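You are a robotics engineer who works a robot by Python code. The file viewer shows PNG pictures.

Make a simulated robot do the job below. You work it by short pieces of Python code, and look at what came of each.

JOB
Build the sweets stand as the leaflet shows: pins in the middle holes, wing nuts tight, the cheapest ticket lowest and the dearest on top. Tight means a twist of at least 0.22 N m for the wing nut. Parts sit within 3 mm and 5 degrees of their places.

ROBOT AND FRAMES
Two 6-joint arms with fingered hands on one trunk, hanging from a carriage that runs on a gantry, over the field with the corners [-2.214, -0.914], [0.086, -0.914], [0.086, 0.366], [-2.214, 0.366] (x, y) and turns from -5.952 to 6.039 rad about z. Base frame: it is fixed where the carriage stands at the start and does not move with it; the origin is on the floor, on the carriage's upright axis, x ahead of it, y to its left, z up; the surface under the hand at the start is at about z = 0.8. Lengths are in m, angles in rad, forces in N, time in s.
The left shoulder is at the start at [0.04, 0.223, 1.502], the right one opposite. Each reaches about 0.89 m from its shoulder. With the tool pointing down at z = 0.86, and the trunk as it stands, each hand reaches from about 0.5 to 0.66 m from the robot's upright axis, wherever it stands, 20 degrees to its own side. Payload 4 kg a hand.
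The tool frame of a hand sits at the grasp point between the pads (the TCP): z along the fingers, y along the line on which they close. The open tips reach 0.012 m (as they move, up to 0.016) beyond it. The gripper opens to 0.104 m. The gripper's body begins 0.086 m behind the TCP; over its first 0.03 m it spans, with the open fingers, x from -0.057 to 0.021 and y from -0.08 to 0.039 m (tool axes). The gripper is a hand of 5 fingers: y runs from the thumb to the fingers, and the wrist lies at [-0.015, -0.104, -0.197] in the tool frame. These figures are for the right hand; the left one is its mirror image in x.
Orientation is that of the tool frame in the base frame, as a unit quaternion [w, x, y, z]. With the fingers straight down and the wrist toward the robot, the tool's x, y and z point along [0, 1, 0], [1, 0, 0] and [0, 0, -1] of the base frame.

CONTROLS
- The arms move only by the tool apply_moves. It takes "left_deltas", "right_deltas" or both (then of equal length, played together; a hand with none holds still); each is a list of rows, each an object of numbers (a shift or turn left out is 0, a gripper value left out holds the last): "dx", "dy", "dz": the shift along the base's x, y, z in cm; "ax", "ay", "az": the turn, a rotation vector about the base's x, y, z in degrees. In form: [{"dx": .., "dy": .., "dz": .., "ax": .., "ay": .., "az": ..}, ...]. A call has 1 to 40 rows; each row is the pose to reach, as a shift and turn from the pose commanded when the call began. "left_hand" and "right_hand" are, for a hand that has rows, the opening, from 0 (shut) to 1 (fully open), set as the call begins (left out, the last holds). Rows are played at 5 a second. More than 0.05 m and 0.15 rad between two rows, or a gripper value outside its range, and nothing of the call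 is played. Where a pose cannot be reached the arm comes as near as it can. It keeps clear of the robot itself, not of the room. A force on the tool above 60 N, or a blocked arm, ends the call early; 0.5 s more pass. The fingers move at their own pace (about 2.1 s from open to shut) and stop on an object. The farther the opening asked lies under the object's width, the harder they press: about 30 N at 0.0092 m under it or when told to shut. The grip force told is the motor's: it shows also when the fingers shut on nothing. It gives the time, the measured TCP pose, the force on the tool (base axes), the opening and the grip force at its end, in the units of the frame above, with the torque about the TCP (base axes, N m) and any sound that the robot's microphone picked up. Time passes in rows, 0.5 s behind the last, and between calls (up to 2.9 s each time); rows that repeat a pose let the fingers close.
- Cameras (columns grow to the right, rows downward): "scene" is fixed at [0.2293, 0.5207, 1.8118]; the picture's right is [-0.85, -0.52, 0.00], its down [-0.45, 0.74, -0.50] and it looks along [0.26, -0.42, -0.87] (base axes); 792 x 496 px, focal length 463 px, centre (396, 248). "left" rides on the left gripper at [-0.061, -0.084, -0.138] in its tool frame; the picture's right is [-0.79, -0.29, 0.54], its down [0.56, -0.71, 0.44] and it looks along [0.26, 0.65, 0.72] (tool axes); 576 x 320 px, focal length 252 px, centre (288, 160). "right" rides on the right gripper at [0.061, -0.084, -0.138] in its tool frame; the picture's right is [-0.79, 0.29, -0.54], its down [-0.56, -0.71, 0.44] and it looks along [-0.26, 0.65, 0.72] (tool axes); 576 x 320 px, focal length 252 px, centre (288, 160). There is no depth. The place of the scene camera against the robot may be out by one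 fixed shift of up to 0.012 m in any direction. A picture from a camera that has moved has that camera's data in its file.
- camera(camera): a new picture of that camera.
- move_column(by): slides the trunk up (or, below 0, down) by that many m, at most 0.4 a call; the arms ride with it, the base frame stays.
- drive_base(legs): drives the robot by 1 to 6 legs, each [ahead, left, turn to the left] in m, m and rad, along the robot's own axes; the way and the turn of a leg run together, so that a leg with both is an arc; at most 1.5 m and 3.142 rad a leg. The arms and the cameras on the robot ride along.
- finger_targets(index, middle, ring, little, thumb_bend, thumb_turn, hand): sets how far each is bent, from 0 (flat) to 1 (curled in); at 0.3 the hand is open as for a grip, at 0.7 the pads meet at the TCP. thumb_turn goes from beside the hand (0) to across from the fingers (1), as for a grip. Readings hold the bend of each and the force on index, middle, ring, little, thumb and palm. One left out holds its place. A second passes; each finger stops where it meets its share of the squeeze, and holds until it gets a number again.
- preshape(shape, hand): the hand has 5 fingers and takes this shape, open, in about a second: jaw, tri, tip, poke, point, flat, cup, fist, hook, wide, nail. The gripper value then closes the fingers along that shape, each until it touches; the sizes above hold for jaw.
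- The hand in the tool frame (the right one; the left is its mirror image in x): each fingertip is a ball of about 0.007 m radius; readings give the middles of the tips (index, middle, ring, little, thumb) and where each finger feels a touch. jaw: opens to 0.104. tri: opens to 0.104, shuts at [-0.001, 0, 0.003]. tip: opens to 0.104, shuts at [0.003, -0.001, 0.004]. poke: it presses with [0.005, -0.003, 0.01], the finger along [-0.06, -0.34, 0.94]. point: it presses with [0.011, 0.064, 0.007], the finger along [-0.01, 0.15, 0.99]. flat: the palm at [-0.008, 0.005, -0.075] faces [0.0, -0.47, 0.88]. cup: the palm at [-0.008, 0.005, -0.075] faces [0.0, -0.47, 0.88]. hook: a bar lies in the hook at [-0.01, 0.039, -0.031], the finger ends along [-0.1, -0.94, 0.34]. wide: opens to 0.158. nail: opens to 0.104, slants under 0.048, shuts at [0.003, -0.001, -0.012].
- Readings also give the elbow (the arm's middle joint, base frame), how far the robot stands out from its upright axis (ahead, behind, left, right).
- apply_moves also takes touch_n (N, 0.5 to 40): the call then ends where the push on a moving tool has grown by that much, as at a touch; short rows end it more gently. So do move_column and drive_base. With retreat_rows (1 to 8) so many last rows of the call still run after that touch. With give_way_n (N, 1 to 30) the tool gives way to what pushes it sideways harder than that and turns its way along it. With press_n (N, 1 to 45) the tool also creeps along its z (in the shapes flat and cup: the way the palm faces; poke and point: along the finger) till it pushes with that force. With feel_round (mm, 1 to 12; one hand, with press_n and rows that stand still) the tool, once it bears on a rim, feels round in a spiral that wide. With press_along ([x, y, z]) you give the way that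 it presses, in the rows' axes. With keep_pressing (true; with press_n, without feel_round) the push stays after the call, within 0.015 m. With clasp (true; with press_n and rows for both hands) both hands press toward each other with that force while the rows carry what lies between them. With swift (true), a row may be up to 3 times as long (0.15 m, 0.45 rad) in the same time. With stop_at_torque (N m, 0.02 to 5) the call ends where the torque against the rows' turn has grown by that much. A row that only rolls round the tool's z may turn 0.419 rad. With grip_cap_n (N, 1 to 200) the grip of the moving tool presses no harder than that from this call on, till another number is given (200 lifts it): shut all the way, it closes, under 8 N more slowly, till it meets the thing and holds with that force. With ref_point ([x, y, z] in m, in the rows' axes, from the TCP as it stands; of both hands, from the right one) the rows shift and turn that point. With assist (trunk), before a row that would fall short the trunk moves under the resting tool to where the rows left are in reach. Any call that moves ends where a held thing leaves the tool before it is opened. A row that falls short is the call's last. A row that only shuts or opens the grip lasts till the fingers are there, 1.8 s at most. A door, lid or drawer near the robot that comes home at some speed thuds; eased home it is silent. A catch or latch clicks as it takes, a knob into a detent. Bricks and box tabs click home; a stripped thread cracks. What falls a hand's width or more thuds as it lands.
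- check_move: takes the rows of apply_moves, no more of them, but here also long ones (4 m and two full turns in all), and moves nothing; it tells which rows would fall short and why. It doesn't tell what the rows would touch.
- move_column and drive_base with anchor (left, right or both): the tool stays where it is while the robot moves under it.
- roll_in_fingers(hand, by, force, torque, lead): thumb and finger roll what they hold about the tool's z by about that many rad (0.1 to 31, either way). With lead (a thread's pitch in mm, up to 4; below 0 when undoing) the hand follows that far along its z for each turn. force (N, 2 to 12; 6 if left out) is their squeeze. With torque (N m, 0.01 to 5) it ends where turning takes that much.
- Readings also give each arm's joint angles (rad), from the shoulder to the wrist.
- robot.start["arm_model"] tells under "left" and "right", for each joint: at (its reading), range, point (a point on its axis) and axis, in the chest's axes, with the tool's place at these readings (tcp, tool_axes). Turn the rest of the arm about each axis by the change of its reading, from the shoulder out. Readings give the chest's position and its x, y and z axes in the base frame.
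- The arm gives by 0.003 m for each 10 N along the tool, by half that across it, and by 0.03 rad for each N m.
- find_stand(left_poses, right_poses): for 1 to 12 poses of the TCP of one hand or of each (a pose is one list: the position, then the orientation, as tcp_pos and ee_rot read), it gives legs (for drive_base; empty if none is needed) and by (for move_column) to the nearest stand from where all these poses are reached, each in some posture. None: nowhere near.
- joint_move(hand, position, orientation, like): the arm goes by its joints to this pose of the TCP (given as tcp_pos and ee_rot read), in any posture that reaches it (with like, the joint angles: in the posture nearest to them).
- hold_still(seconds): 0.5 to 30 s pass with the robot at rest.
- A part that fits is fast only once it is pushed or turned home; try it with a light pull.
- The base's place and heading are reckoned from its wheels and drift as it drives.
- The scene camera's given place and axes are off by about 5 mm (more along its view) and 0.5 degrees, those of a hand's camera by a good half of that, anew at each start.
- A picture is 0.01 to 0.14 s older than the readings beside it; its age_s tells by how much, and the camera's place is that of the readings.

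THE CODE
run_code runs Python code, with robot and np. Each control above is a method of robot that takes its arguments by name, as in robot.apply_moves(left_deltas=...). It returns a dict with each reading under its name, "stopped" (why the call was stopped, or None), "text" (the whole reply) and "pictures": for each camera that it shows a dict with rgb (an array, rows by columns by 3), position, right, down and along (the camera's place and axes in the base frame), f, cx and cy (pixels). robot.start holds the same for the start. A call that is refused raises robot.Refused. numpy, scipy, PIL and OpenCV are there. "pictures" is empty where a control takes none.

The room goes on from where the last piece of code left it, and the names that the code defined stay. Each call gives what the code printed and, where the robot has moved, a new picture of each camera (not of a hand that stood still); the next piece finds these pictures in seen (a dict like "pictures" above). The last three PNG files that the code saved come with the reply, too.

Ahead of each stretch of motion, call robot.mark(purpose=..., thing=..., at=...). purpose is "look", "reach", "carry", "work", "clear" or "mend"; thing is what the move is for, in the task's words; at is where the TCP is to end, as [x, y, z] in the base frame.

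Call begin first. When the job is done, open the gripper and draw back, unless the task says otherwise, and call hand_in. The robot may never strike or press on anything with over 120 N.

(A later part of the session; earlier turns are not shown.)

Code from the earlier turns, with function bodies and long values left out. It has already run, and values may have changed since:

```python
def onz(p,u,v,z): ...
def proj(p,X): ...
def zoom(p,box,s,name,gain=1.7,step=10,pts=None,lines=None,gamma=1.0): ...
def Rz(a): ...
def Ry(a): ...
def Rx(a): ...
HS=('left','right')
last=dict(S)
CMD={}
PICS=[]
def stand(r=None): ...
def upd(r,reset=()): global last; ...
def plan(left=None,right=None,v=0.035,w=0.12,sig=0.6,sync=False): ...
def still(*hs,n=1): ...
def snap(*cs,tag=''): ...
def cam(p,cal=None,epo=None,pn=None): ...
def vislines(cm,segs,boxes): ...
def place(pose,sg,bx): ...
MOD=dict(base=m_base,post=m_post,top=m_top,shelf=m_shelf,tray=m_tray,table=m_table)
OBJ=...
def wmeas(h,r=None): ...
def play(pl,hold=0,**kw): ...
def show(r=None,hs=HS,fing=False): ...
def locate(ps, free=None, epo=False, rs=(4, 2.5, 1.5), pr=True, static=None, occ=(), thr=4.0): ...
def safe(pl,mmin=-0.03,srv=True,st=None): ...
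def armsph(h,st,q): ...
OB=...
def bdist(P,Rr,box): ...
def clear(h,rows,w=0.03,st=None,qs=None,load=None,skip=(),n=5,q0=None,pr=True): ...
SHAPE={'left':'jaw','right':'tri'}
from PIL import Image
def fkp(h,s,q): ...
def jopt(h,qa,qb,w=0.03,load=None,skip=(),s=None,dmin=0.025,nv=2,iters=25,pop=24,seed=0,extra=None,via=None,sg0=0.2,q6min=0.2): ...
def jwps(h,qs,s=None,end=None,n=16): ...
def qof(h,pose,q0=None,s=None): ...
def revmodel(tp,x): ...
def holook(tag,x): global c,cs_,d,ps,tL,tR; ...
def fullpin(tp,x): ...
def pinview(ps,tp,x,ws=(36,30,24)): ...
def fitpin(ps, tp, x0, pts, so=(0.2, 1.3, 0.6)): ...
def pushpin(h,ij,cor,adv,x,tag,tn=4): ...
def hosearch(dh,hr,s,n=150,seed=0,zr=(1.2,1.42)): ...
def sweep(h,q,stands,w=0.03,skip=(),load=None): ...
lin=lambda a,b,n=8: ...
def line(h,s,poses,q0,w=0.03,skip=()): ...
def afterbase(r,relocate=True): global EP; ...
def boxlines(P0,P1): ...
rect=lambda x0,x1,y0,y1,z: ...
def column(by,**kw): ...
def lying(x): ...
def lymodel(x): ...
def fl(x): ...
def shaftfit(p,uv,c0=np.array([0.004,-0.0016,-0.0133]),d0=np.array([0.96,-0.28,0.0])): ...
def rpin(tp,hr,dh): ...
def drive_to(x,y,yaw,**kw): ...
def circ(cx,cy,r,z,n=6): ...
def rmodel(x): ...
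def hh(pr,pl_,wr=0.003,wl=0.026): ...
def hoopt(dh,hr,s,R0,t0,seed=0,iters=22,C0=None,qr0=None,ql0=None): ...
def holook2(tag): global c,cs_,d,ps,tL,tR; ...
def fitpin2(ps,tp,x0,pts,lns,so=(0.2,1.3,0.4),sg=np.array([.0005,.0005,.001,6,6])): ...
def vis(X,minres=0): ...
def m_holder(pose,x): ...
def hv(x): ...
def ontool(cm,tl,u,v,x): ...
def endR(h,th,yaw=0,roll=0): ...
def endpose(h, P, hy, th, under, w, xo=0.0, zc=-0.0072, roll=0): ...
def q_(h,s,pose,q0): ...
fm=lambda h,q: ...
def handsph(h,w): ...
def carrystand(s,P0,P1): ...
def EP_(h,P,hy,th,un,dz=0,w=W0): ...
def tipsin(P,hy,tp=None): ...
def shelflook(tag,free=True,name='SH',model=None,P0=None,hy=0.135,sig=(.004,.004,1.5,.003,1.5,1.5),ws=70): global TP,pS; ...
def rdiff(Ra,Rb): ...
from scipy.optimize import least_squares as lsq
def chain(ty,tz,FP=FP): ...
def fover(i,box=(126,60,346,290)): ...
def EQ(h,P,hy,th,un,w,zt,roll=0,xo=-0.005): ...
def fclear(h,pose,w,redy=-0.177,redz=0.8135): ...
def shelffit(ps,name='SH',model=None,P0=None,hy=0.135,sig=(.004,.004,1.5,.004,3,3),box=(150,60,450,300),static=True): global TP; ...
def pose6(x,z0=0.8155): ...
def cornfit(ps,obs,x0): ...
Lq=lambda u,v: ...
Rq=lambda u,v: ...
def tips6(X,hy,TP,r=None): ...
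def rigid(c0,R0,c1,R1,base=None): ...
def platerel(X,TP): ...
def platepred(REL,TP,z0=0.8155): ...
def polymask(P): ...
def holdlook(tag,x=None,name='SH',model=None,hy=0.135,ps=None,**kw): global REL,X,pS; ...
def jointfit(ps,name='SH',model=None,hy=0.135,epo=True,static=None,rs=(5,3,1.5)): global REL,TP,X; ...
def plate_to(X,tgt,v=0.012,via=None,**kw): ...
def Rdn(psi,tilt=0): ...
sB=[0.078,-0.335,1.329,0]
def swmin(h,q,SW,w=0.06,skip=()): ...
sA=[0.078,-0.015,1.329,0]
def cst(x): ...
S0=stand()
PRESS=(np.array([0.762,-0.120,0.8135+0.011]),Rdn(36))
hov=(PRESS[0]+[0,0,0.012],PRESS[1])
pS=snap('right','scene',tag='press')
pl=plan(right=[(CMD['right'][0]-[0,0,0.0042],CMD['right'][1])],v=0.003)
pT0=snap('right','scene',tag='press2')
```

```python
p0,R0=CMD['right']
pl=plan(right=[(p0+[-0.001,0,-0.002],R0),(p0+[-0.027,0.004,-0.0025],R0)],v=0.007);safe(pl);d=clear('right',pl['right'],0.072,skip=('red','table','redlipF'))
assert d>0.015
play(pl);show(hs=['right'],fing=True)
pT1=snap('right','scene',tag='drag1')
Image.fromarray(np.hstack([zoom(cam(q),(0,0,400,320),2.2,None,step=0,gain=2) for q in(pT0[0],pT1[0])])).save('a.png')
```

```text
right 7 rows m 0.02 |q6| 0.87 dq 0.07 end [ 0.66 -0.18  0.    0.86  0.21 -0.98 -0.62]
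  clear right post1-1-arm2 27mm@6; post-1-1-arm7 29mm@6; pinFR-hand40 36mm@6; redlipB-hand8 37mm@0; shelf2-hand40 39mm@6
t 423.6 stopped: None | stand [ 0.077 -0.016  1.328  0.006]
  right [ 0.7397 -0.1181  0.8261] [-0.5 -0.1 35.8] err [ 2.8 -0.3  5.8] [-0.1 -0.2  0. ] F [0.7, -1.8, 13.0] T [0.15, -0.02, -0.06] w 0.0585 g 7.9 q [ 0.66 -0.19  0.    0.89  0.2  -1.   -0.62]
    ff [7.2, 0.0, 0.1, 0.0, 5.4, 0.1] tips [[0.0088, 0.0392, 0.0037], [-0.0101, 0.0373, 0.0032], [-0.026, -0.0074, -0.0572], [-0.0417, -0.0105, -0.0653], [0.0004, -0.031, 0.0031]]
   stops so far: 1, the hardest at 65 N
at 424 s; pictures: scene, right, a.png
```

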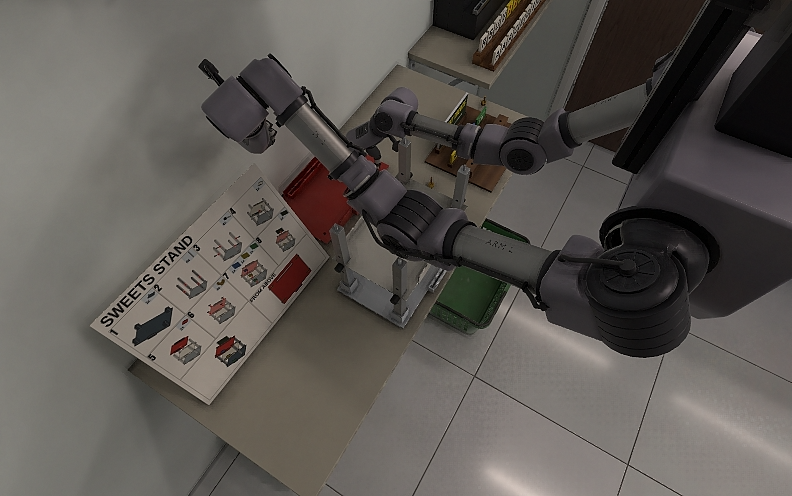

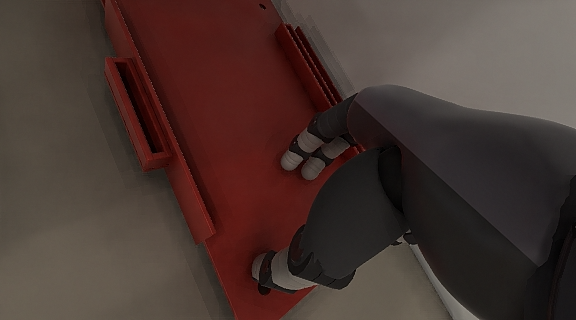

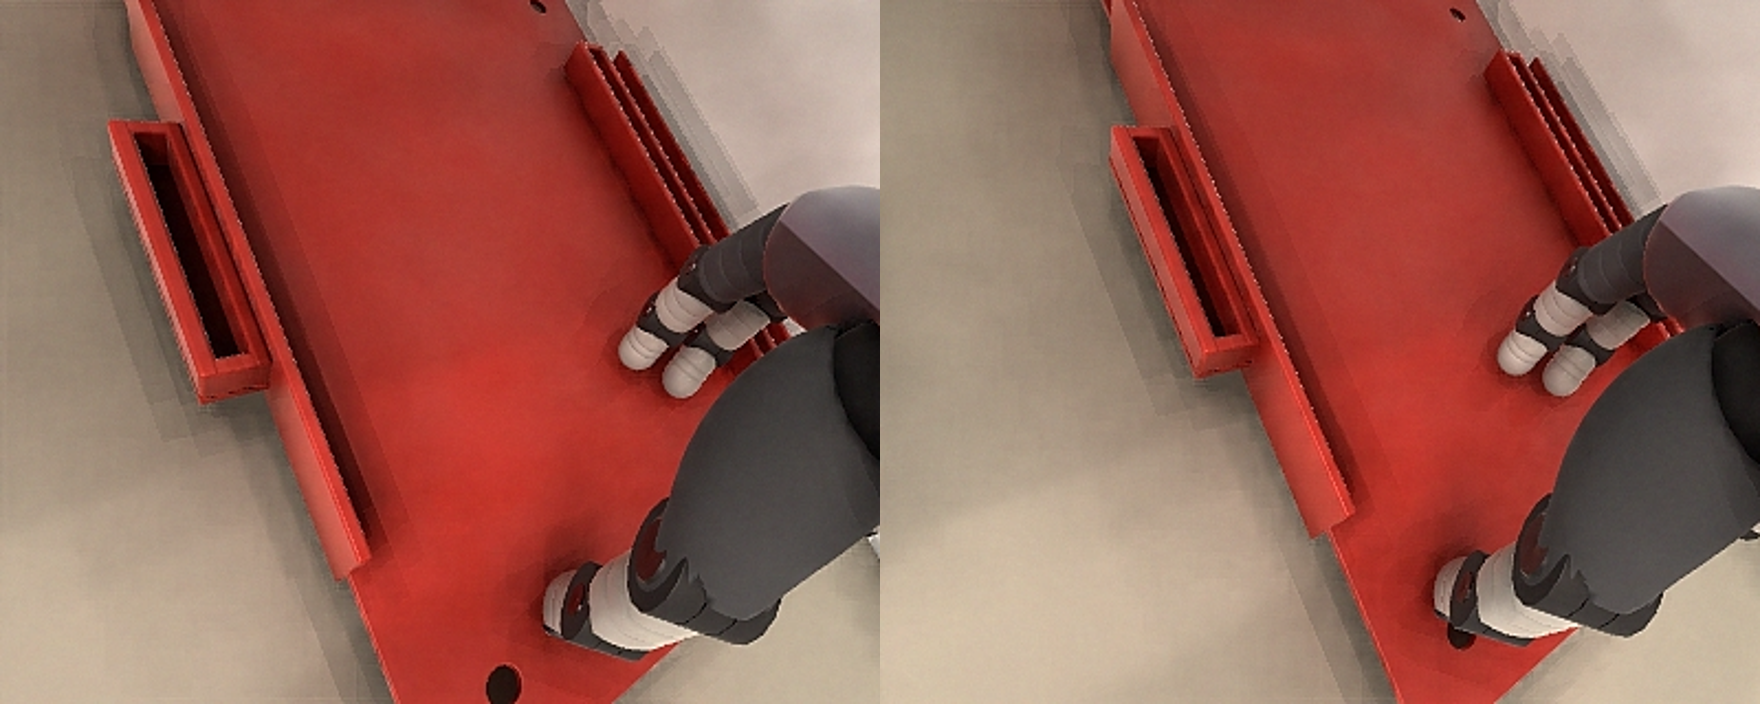

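```python
def m_top2(pose,d=None):
    hx,hy,z=0.0925,0.1448,0.8156
    sg=[([-hx,-hy,z],[hx,-hy,z]),([-hx,hy,z],[hx,hy,z]),([-hx,-hy,z],[-hx,-0.09,z]),([-hx,hy,z],[-hx,0.09,z]),([hx,-hy,z],[hx,-0.09,z]),([hx,hy,z],[hx,0.09,z])]
    return place(pose,sg,[([0,0,z-.002],[hx,hy,.002]),([-hx+.001,0,.815],[.002,.085,.015])])
def holes(pose,z=0.8156):return [np.r_[pose[:2],z]+Rz(pose[2])@[i*.07,j*.125,0] for i in(1,-1) for j in(1,-1)]
T0=OBJ['T'][1];print(last['right_touch'],pT0[0]['r']['right_touch'])
ims=[]
for q in (pT0[0],pT1[0]):
    m=m_top2(T0);ims.append(zoom(cam(q),(0,0,400,320),2.2,None,step=0,gain=2,lines=m[0]+place(T0,[([-.104,-.034,.826],[-.104,.034,.826])],[])[0],pts=holes(T0)))
Image.fromarray(np.hstack(ims)).save('a.png')
```

```text
[[0.0125, 0.0407, 0.0115], None, None, None, [0.0017, -0.0357, 0.0125]] [[0.0143, 0.0449, 0.0116], [-0.0088, 0.0423, 0.0126], None, None, [0.0039, -0.0489, 0.0109]]
at 424 s; pictures: a.png
```

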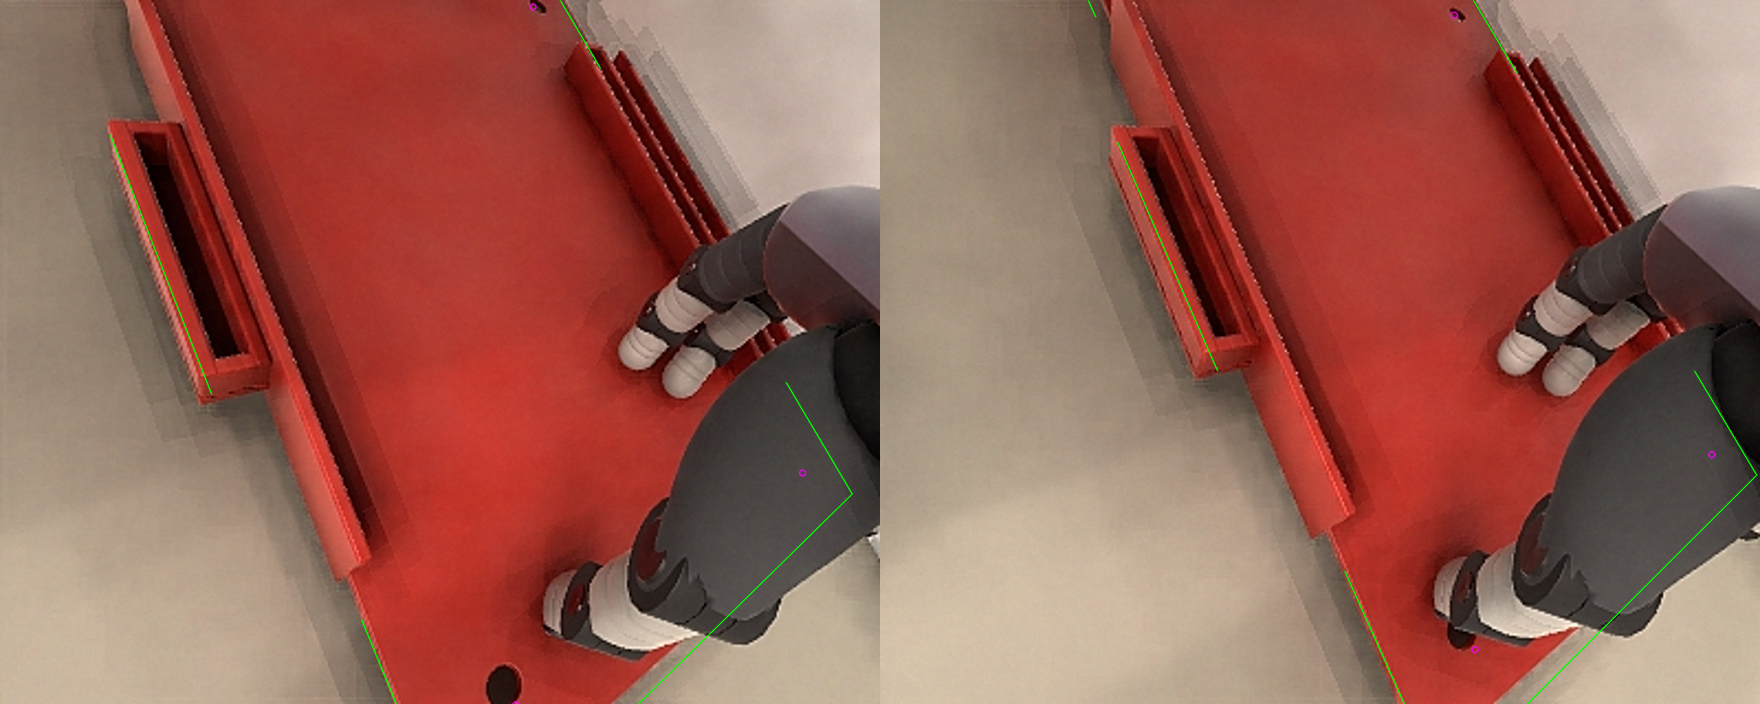

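```python
MOD['top']=m_top2
atA=[p for p in PICS if p['tag']=='atA' and p['cam']=='right']
locate([atA[0],pT0[0],pT1[0]],epo=True,static=['T'],rs=(9,5,2.5,1.5))
d_=CMD['right'][0];
for h in HS:CMD[h]=wmeas(h)
CMD['right']=(CMD['right'][0]-[0.0028,0,0.0058],CMD['right'][1])
show()
q=pT1[0];Image.fromarray(zoom(cam(q),(0,0,400,320),2.2,None,step=0,gain=2,lines=m_top2(T0)[0],pts=holes(T0))).save('a.png')
FL=(np.array([0.700,-0.160,0.8156-0.012]),Rdn(50));print(np.round(qof('right',FL),2))
up=(FL[0]+[0,0,0.045],FL[1]);p0,R0=CMD['right']
pl=plan(right=[(p0+[0,0,0.022],R0),up],v=0.02);safe(pl);clear('right',pl['right'],0.06)
clear('right',[FL],0.06,skip=('red','table','redlipF'))
```

```text
epo [ 0.0024 -0.0051 -0.0008] r/T:27(0.32) r/T:10(0.15) r/T:19(0.10)
t 423.6 stopped: None | stand [ 0.077 -0.016  1.328  0.006]
  left [0.8042 0.0673 1.1636] [-50.   51.4  44.4] err [0. 0. 0.] [0. 0. 0.] F [-0.4, -0.4, -0.2] T [-0.01, 0.02, 0.02] w 0.0641 g 0.1 q [ 1.02 -0.12  0.    1.19  0.37 -1.7   1.64]
  right [ 0.7398 -0.1217  0.8261] [-0.5 -0.1 36.2] err [2.8 0.  5.8] [0. 0. 0.] F [0.7, -1.8, 13.0] T [0.15, -0.02, -0.06] w 0.0585 g 7.9 q [ 0.66 -0.19  0.    0.89  0.2  -1.   -0.62]
   stops so far: 1, the hardest at 65 N
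[ 0.59 -0.08  0.    0.99  0.44 -1.15 -0.93]
  right 7 rows m 0.02 |q6| 0.99 dq 0.09 end [ 0.57 -0.08  0.    1.16  0.41 -1.29 -0.86]
  clear right red-hand0 -6mm@0; table-hand0 9mm@0; redlipF-hand25 24mm@0; post1-1-arm2 31mm@0; post-1-1-arm7 31mm@1
  clear right tray-hand25 63mm@0; sign-hand39 68mm@0; post-1-1-arm7 76mm@0; pinFR-hand40 83mm@0; post1-1-arm1 85mm@0
at 424 s; pictures: scene, a.png
```

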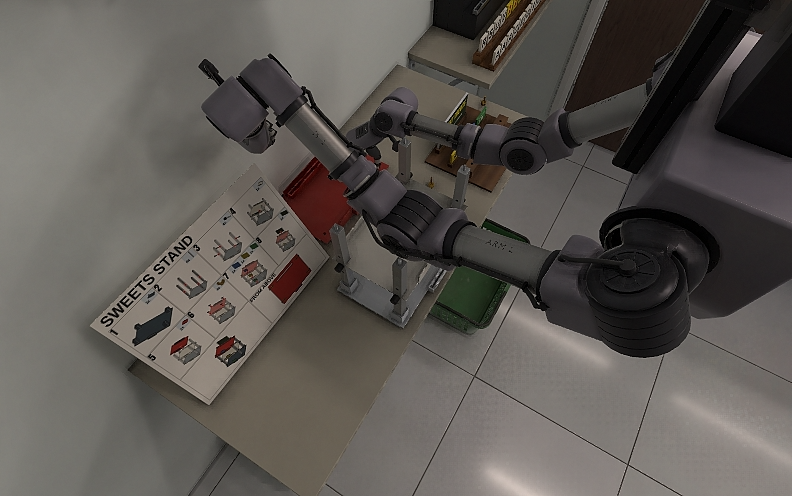

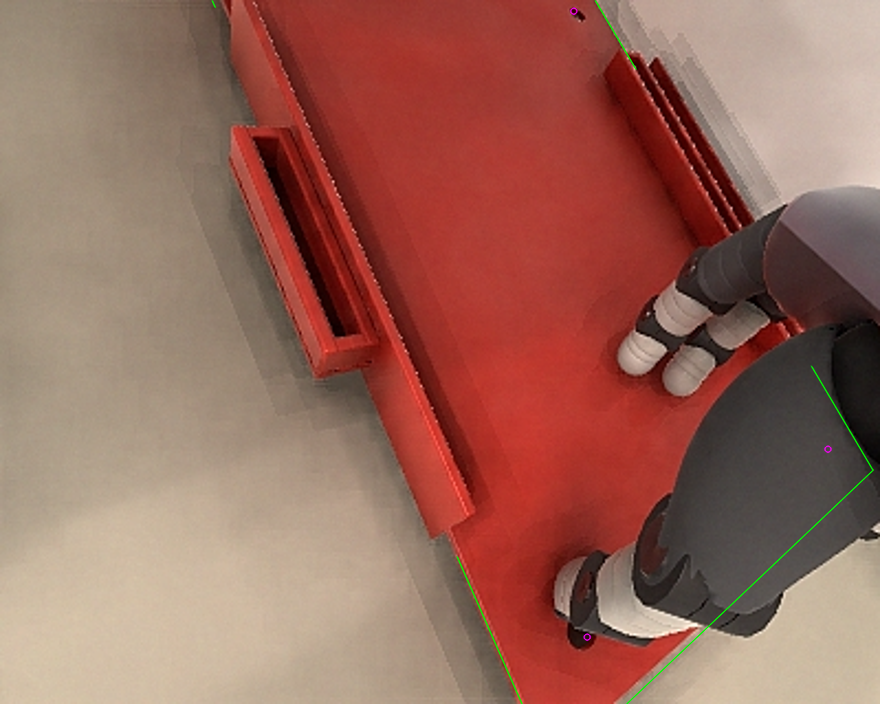

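```python
robot.mark(purpose='mend',thing='red top',at=list(FL[0]))
play(pl)
upd(robot.preshape(shape='flat',hand='right'));SHAPE['right']='flat';show(hs=['right'],fing=True)
p,R=wmeas('right');print(np.round(p+np.array(last['right_fingertips'])@R.T,4))
```

```text
t 425.7 stopped: None | stand [ 0.076 -0.016  1.328  0.006]
  right [ 0.7304 -0.1218  0.8341] [-0.3  0.  37.9] err [-1.1 -2.2  0.7] [0. 0. 0.] F [0.2, -0.2, 0.4] T [0.02, -0.02, 0.04] w 0.0961 g 0.0 q [ 0.63 -0.19  0.    0.96  0.21 -1.06 -0.64]
    ff [0.0, 0.0, 0.1, 0.0, 0.0, 0.0] tips [[0.0151, 0.0906, -0.0195], [-0.0104, 0.1012, -0.0137], [-0.0339, 0.0887, -0.016], [-0.0572, 0.065, -0.0264], [0.0489, 0.0517, -0.0449]]
   stops so far: 1, the hardest at 65 N
[[ 0.7926 -0.0542  0.8535]
 [ 0.8166 -0.0679  0.8478]
 [ 0.8212 -0.0941  0.8502]
 [ 0.8167 -0.127   0.8608]
 [ 0.7411 -0.0513  0.8788]]
at 426 s; pictures: scene, right
```

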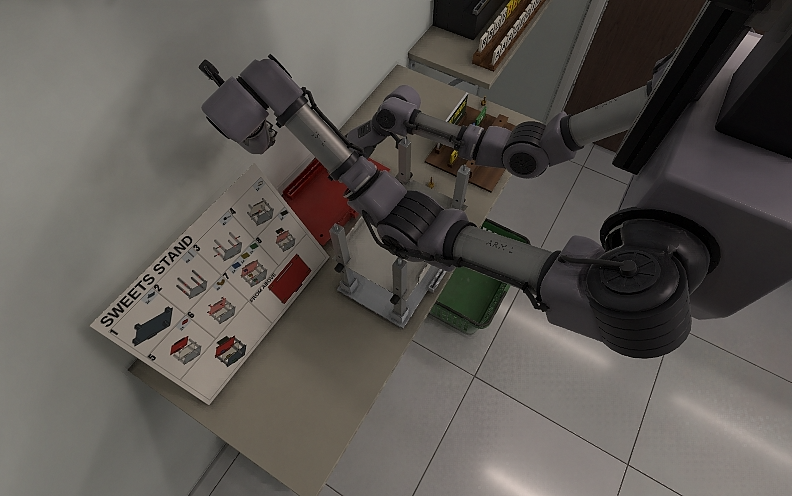

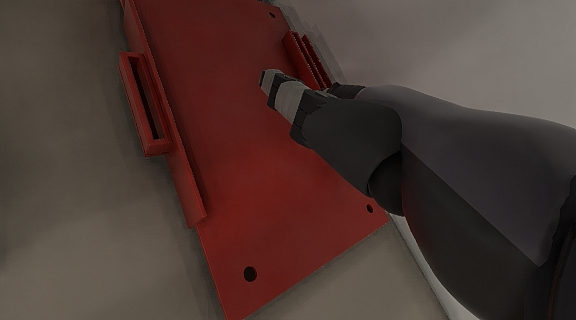

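```python
CMD['right']=wmeas('right')
TF=np.array(last['right_fingertips']);sA=stand();sB=[sA[0],-0.335,sA[2],sA[3]]
def flatpose(tip,psi,tx,ty):
    R=Rdn(psi)@Rx(tx)@Ry(ty);return (np.array(tip)-R@TF[1],R)
def flatd(P,q,SW):
    Ph,Rh_=handsph('right',0.06);k=(Ph[:,2]<-0.06);o=[]
    for s in SW:
        p,R=fkp('right',s,q);Pa,Ra=armsph('right',s,q);X_=np.vstack([p+Ph[k]@R.T,Pa]);r_=np.r_[Rh_[k],Ra]
        o.append(min((bdist(X_,r_,bx).min(),n) for n,bx in OB.items() if n not in('red','redlipF','redlipB')))
    return min(o)
for psi in(45,55):
  for tx in(0,-8,8,14):
    for ty in(-4,4):
        P=flatpose([0.778,-0.085,0.8226],psi,tx,ty);q=q_('right',sA,P,last['right_joint angles'])
        if q is None:print(psi,tx,ty,None);continue
        print(psi,tx,ty,'tips z',np.round((P[0]+TF@P[1].T)[:,2]-0.8226,4),np.round(q,2),flatd(P,q,lin(sA,sB,14)))
```

```text
45 0 -4 tips z [0.004  0.     0.0039 0.0159 0.027 ] [ 0.52 -0.13  0.    1.09  0.29 -1.1  -0.83] (np.float64(0.03290016013110847), 'sign')
45 0 4 tips z [0.0076 0.     0.0007 0.0094 0.0353] [ 0.59 -0.09  0.    1.    0.43 -1.16 -0.81] (np.float64(0.04107920018403868), 'sign')
45 -8 -4 tips z [0.0025 0.     0.0022 0.0107 0.0198] [ 0.47 -0.09  0.    1.11  0.46 -0.98 -0.92] (np.float64(0.013790791407695877), 'sign')
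45 -8 4 tips z [ 0.006   0.     -0.0011  0.0043  0.028 ] [ 0.54 -0.05  0.    1.01  0.6  -1.06 -0.91] (np.float64(0.016167163699760092), 'sign')
45 8 -4 tips z [0.0054 0.     0.0056 0.0208 0.0336] [ 0.59 -0.17  0.    1.03  0.15 -1.2  -0.77] (np.float64(0.0359126365435729), 'post-1-1')
45 8 4 tips z [0.009  0.     0.0024 0.0144 0.0418] [ 0.66 -0.13  0.    0.93  0.28 -1.26 -0.73] (np.float64(0.05026297429688455), 'sign')
45 14 -4 tips z [0.0065 0.     0.0068 0.0242 0.0382] [ 0.66 -0.2   0.    0.95  0.05 -1.26 -0.72] (np.float64(0.023316594724815058), 'post1-1')
45 14 4 tips z [0.0099 0.     0.0037 0.0179 0.0462] [ 0.73 -0.15  0.    0.84  0.19 -1.31 -0.69] (np.float64(0.04277437894458317), 'post-1-1')
55 0 -4 tips z [0.004  0.     0.0039 0.0159 0.027 ] [ 0.62 -0.08  0.    0.94  0.44 -1.14 -1.05] (np.float64(0.03238449904686985), 'sign')
55 0 4 tips z [0.0076 0.     0.0007 0.0094 0.0353] [ 0.73 -0.04  0.    0.77  0.56 -1.19 -1.04] (np.float64(0.04433773057529648), 'sign')
55 -8 -4 tips z [0.0025 0.     0.0022 0.0107 0.0198] [ 0.59 -0.03  0.    0.94  0.64 -1.05 -1.15] (np.float64(0.004574701842211783), 'sign')
55 -8 4 tips z [ 0.006   0.     -0.0011  0.0043  0.028 ] [ 0.7   0.    0.    0.74  0.75 -1.11 -1.17] (np.float64(0.0146197401837934), 'sign')
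55 8 -4 tips z [0.0054 0.     0.0056 0.0208 0.0336] [ 0.68 -0.12  0.    0.9   0.27 -1.22 -0.97] (np.float64(0.05592689161508583), 'post-1-1')
55 8 4 tips z [0.009  0.     0.0024 0.0144 0.0418] [ 0.79 -0.09  0.    0.72  0.39 -1.25 -0.95] (np.float64(0.06832815558999773), 'sign')
55 14 -4 tips z [0.0065 0.     0.0068 0.0242 0.0382] [ 0.74 -0.15  0.    0.82  0.16 -1.26 -0.92] (np.float64(0.043274436016192915), 'post-1-1')
55 14 4 tips z [0.0099 0.     0.0037 0.0179 0.0462] [ 0.86 -0.12  0.    0.62  0.28 -1.28 -0.9 ] (np.float64(0.06094297091091184), 'post-1-1')
at 426 s; pictures: none, as the robot has not moved
```

```python
P=flatpose([0.772,-0.088,0.8226+0.004],50,0,4)
pl=plan(right=[(P[0]+[0.003,0.004,0.012],P[1]),(*P,0.008)],v=0.02);safe(pl)
r=play(pl);print(r['stopped'])
r=play(still('right',n=6),press_n=9,press_along=[0,0,-1]);show(hs=['right'],fing=True);print(last['right_touch'])
p,R=wmeas('right');print(np.round(p+np.array(last['right_fingertips'])@R.T,4))
pT0=snap('right','scene',tag='flat1')
```

```text
right 7 rows m 0.02 |q6| 1.07 dq 0.10 end [ 0.62 -0.06  0.    0.97  0.49 -1.22 -0.9 ]
None
t 429.3 stopped: None | stand [ 0.076 -0.016  1.328  0.006]
  right [ 0.7017 -0.158   0.7961] [ 3.5 -1.  50. ] err [0. 0. 0.] [0. 0. 0.] F [-0.7, 0.3, 4.7] T [0.33, -0.41, 0.1] w 0.0961 g 0.0 q [ 0.62 -0.06  0.    0.91  0.51 -1.15 -0.94]
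    ff [0.0, 3.8, 1.3, 0.0, 0.1, 0.0] tips [[0.0139, 0.0961, -0.0248], [-0.0093, 0.1095, -0.0222], [-0.0352, 0.0984, -0.0254], [-0.0592, 0.0741, -0.0361], [0.0404, 0.0573, -0.0467]]
   stops so far: 1, the hardest at 65 N
[None, [-0.0101, 0.1089, -0.0174], [-0.0362, 0.0983, -0.0185], None, None]
[[ 0.7537 -0.0768  0.8234]
 [ 0.78   -0.0812  0.8196]
 [ 0.7928 -0.1065  0.821 ]
 [ 0.796  -0.141   0.8298]
 [ 0.7093 -0.0907  0.8462]]
at 429 s; pictures: scene, right
```

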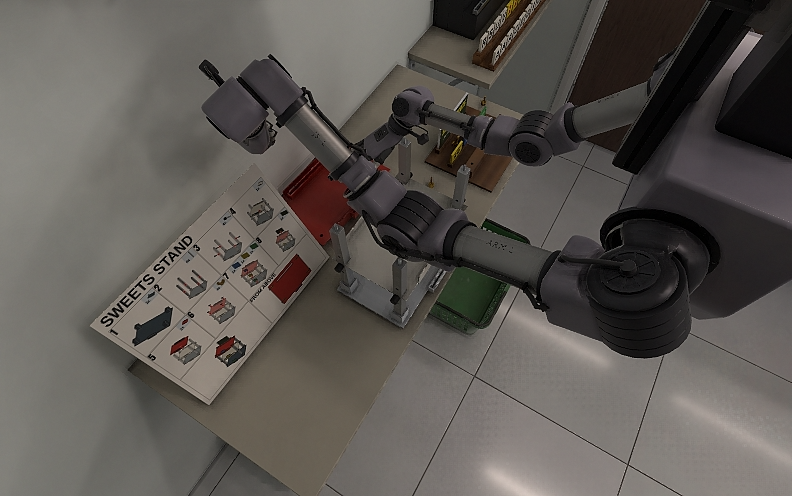

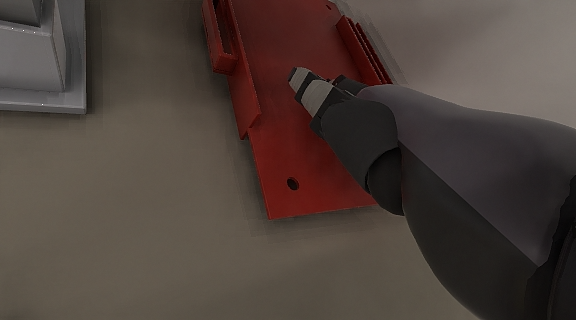

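```python
p0,R0=CMD['right'];R1=R0@Rx(5);tipw=p0+R0@np.array(last['right_fingertips'][1]);p1=tipw-R1@np.array(last['right_fingertips'][1])
E=(p1+[-0.028,0.004,-0.0065],R1);q=qof('right',E);print(flatd(E,q,lin(sA,sB,14)),np.round(q,2))
pl=plan(right=[(p1+[0,0,-0.006],R1,0.004),(*E,0.008)],v=0.008,w=0.03);safe(pl)
robot.mark(purpose='carry',thing='red top',at=[0.674,-0.47,0.796])
r=play(pl);show(hs=['right'],fing=True);print(last['right_touch'])
pT1=snap('right','scene',tag='flat2')
Image.fromarray(np.hstack([zoom(cam(q),(100,0,500,320),2.2,None,step=0,gain=2,lines=m_top2(T0)[0],pts=holes(T0)) for q in(pT0[0],pT1[0])])).save('a.png')
```

```text
(np.float64(0.02310116152895993), 'sign') [ 0.55 -0.09  0.    1.04  0.4  -1.25 -0.88]
  right 9 rows m 0.11 |q6| 1.14 dq 0.06 end [ 0.56 -0.09  0.    1.04  0.4  -1.25 -0.88]
t 431.6 stopped: None | stand [ 0.078 -0.017  1.329  0.006]
  right [ 0.6763 -0.1536  0.8037] [ 3.5  3.1 49.7] err [3.2 2.1 4.5] [ 0.6 -0.6 -0.7] F [3.1, -0.3, 8.7] T [0.67, -0.68, -0.28] w 0.0961 g 0.0 q [ 0.54 -0.1   0.    1.07  0.39 -1.25 -0.86]
    ff [0.1, 8.0, 0.6, 0.0, 0.1, 0.1] tips [[0.0139, 0.0961, -0.0248], [-0.0093, 0.1095, -0.0222], [-0.035, 0.0962, -0.0249], [-0.0592, 0.0741, -0.0361], [0.0401, 0.0567, -0.0466]]
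   stops so far: 1, the hardest at 65 N
[None, [-0.0094, 0.1093, -0.0175], [-0.0349, 0.0981, -0.019], None, None]
at 432 s; pictures: scene, right, a.png
```

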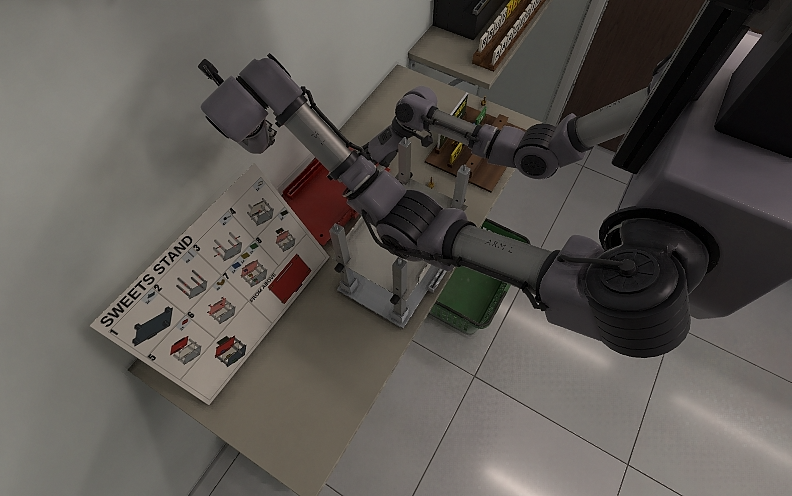

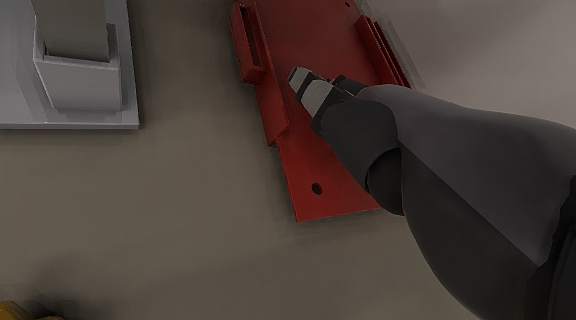

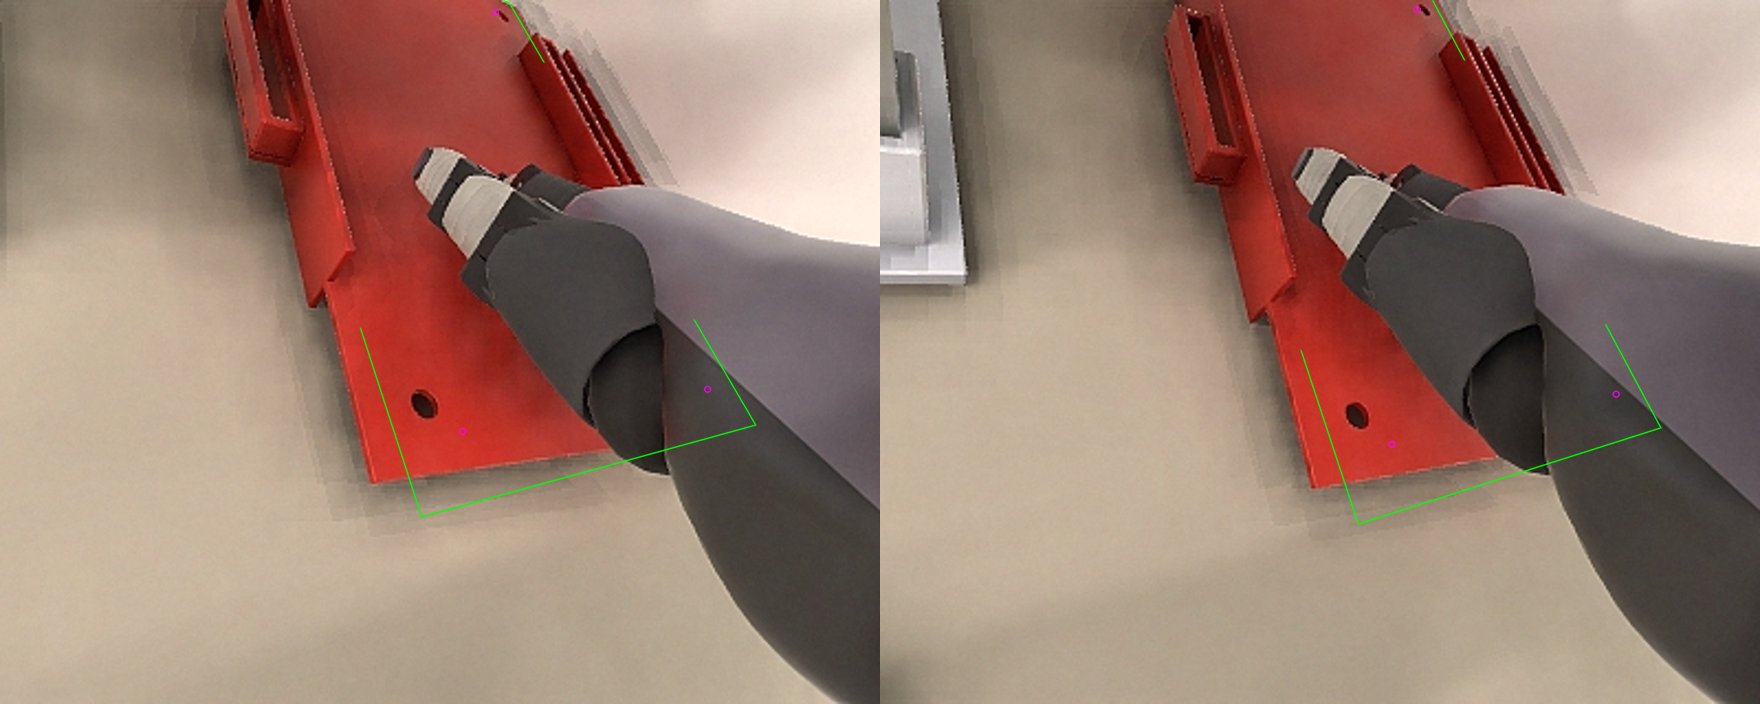

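```python
OBJ['T'][3]=[p['i'] for p in PICS if p['tag']=='drag1'][-1]
def m_top3(pose):
    sg,bx=m_top2([0,0,0]);z=0.8156
    for i in(1,-1):
        for j in(1,-1):
            c=[np.array([i*.07+.0036*np.cos(a),j*.125+.0036*np.sin(a),z]) for a in np.linspace(0,2*np.pi,5)]
    return place(pose,[(list(a),list(b)) for a,b in sg],[([0,0,z-.002],[.0925,.1448,.002]),([-.0915,0,.815],[.002,.085,.015])])
c1=cam(pT1[0]);pts={'corner':(100+433/2.2,487/2.2),'hole':(100+477/2.2,415/2.2),'far':(100+544/2.2,9/2.2)}
W_=np.array([onz(c1,np.array(v),0.8156) if onz.__code__.co_argcount==3 else onz(c1,v[0],v[1],0.8156) for v in pts.values()]);print(W_)
Lc=np.array([[-.0925,-.1448],[-.07,-.125],[.07,.125]])
s=lsq(lambda x:np.concatenate([proj(c1,np.r_[x[:2],0.8156]+Rz(x[2])@np.r_[l,0])-np.array(v) for l,v in zip(Lc,pts.values())]),[0.775,-0.03,-3],x_scale=[.001,.001,.5]);print(s.x,s.fun)
T1=locate([pT0[0],pT1[0]],free={'T1':(m_top3,s.x,[.003,.003,1.5])},static=['B','S1-1'],epo=True)['T1']
```

```text
[[ 0.6752 -0.1641  0.8156]
 [ 0.699  -0.146   0.8156]
 [ 0.856   0.0961  0.8156]]
[ 0.7768 -0.0256 -3.6565] [ 0.1275  0.0712 -0.1001 -0.2106 -0.3201  0.4662]
T1 [ 0.7756 -0.0255 -3.8992] +- [0.0006 0.003  0.2399]
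epo [ 0.0019  0.0005 -0.004 ] r/T1:9(0.05) r/B:37(0.17) r/T1:4(0.05) r/B:97(0.19)
at 432 s; pictures: none, as the robot has not moved
```

```python
OBJ['T1']=['top',T1.copy(),pT0[0]['i'],10**6]
pp=[p for p in PICS if p['tag'] in('press2','drag1','atA') and p['cam']=='right']
def m_th(x):
    a=m_top3(x[:3]);b=m_holder(x[:3],x[3:]);return list(a[0])+list(b[0]),list(a[1])+list(b[1])
xh=locate(pp,free={'H':(m_th,[T0[0],T0[1]+0.005,T0[2],-0.1045,0.036,0.827,0.808,0.831,0.085],[.003,.003,.5,.002,.003,.002,.002,.002,.003])},static=[],rs=(7,4,2.5,1.5))['H']
ims=[]
for q,x in((pp[1],xh),(pT1[0],np.r_[T1,xh[3:]])):
    m=m_th(x);c=cam(q);u=proj(c,np.r_[x[:2],0.82]+Rz(x[2])@[-0.1,-0.01,0]);ims.append(zoom(c,(u[0]-90,max(u[1]-100,0),u[0]+90,max(u[1]-100,0)+200),4.5,None,step=0,gain=2.2,lines=vislines(c,m[0],m[1])))
Image.fromarray(np.hstack(ims)).save('a.png')
print([ (p['r']['right_width'],p['r']['right_fingertips']) for p in PICS if p['cam']=='right' and p['r'].get('right_shape')=='tip'][-3:])
print([ (p['r']['left_width'],p['r']['left_fingertips']) for p in PICS if p['cam']=='left' and p['r'].get('left_shape')=='tip'][-3:])
```

```text
H [ 0.78   -0.0278 -1.0008 -0.1064  0.0345  0.8253  0.8099  0.8351  0.0847] +- [0.0004 0.0004 0.085  0.0002 0.0001 0.0004 0.0005 0.0005 0.0003]
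epo [ 0.0019  0.0005 -0.004 ] r/H:86(0.19) r/H:81(0.21) r/H:61(0.13)
[(0.025, [[0.0069, 0.0188, 0.0044], [-0.0101, -0.0033, -0.046], [-0.0261, -0.0065, -0.0553], [-0.0424, -0.0098, -0.0626], [0.0001, -0.0215, 0.0035]]), (0.025, [[0.0069, 0.0188, 0.0044], [-0.0101, -0.0033, -0.046], [-0.0261, -0.0065, -0.0553], [-0.0424, -0.0098, -0.0626], [0.0001, -0.0215, 0.0035]]), (0.025, [[0.0069, 0.0188, 0.0044], [-0.0101, -0.0033, -0.046], [-0.0261, -0.0065, -0.0553], [-0.0424, -0.0098, -0.0626], [0.0001, -0.0215, 0.0035]])]
[]
at 432 s; pictures: a.png
```

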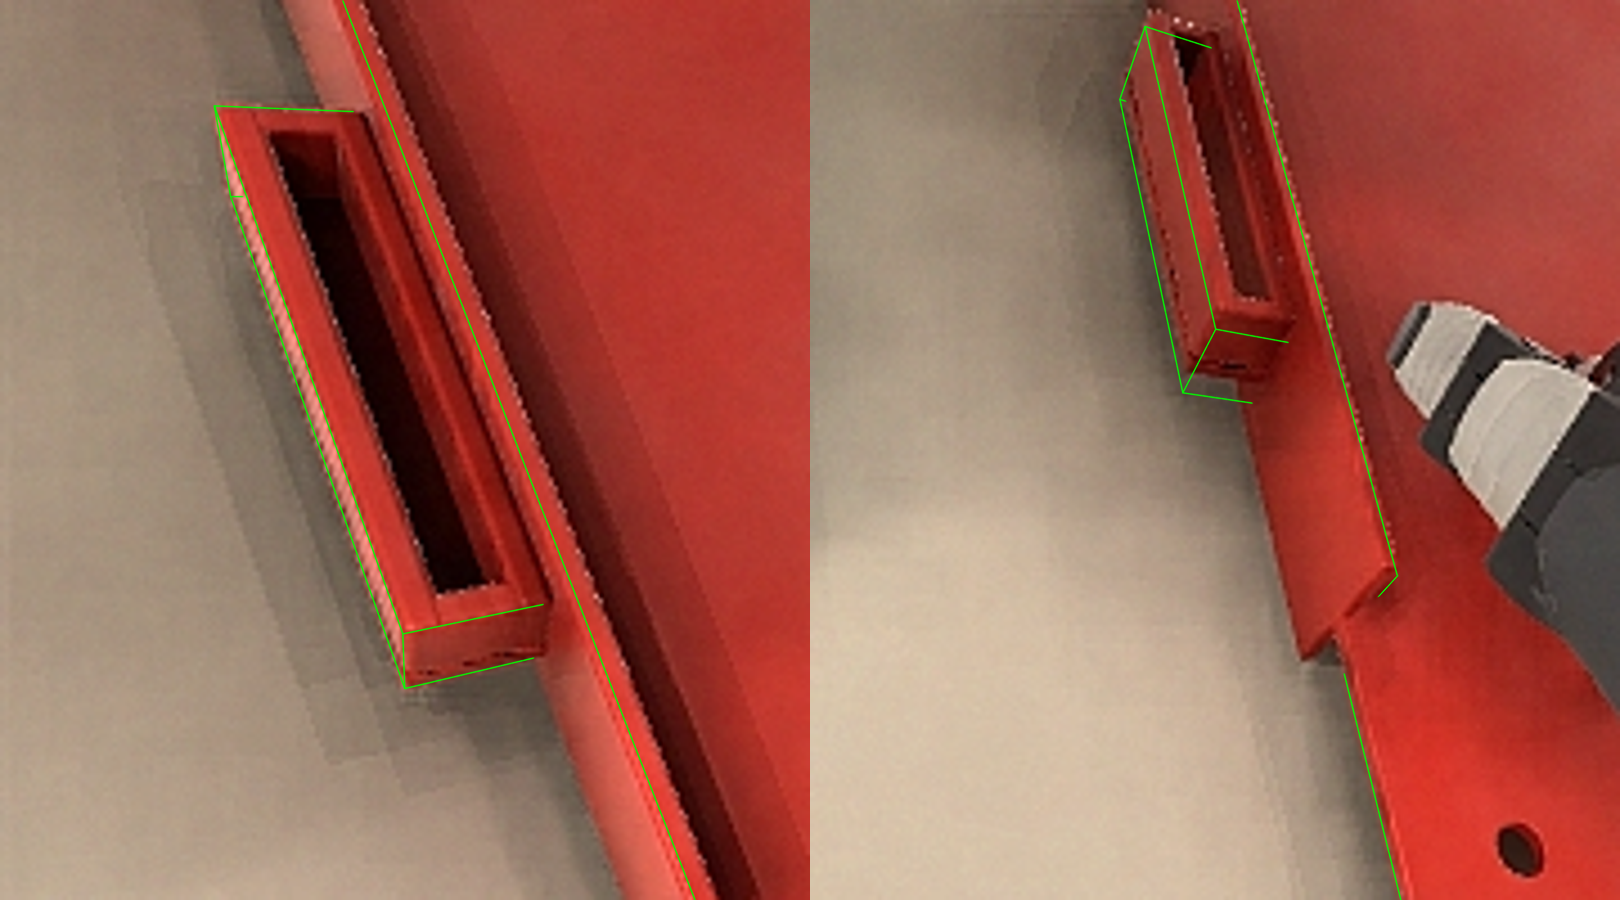

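```python
p0,R0=CMD['right'];tm=np.array(last['right_fingertips'][1]);R1=R0@Rx(-3);p1=p0+R0@tm-R1@tm
E=(p1+[0.004,-0.026,-0.008],R1);q=qof('right',E);print(flatd(E,q,lin(sA,sB,14)),np.round(q,2))
pl=plan(right=[(p1+[0,0,-0.008],R1,0.004),(*E,0.006)],v=0.006,w=0.03);safe(pl)
r=play(pl);show(hs=['right'],fing=True);print(last['right_touch'])
pT2=snap('right','scene',tag='flat3')
Image.fromarray(np.hstack([zoom(cam(q),(100,0,500,320),2.2,None,step=0,gain=2,lines=m_top2(T1)[0],pts=holes(T1)) for q in(pT1[0],pT2[0])])).save('a.png')
```

```text
(np.float64(0.02203280498165085), 'sign') [ 0.55 -0.03  0.    1.    0.51 -1.2  -0.94]
  right 11 rows m 0.11 |q6| 1.19 dq 0.02 end [ 0.55 -0.03  0.    1.    0.51 -1.2  -0.94]
t 434.3 stopped: None | stand [ 0.078 -0.014  1.329  0.006]
  right [ 0.6803 -0.1695  0.7926] [ 3.  -1.6 50.8] err [ 2.9 11.2  7.2] [ 1.6 -2.1  0.6] F [-1.8, 6.2, 16.6] T [1.17, -1.4, 0.6] w 0.0961 g 0.0 q [ 0.53 -0.03  0.    1.05  0.54 -1.2  -0.96]
    ff [0.1, 15.5, 2.1, 0.0, 0.0, 0.0] tips [[0.0139, 0.0961, -0.0248], [-0.0103, 0.109, -0.0231], [-0.035, 0.0978, -0.026], [-0.0592, 0.0741, -0.0361], [0.0401, 0.0567, -0.0466]]
   stops so far: 1, the hardest at 65 N
[None, [-0.0102, 0.1096, -0.0197], [-0.0346, 0.0972, -0.0209], None, None]
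at 434 s; pictures: scene, right, a.png
```

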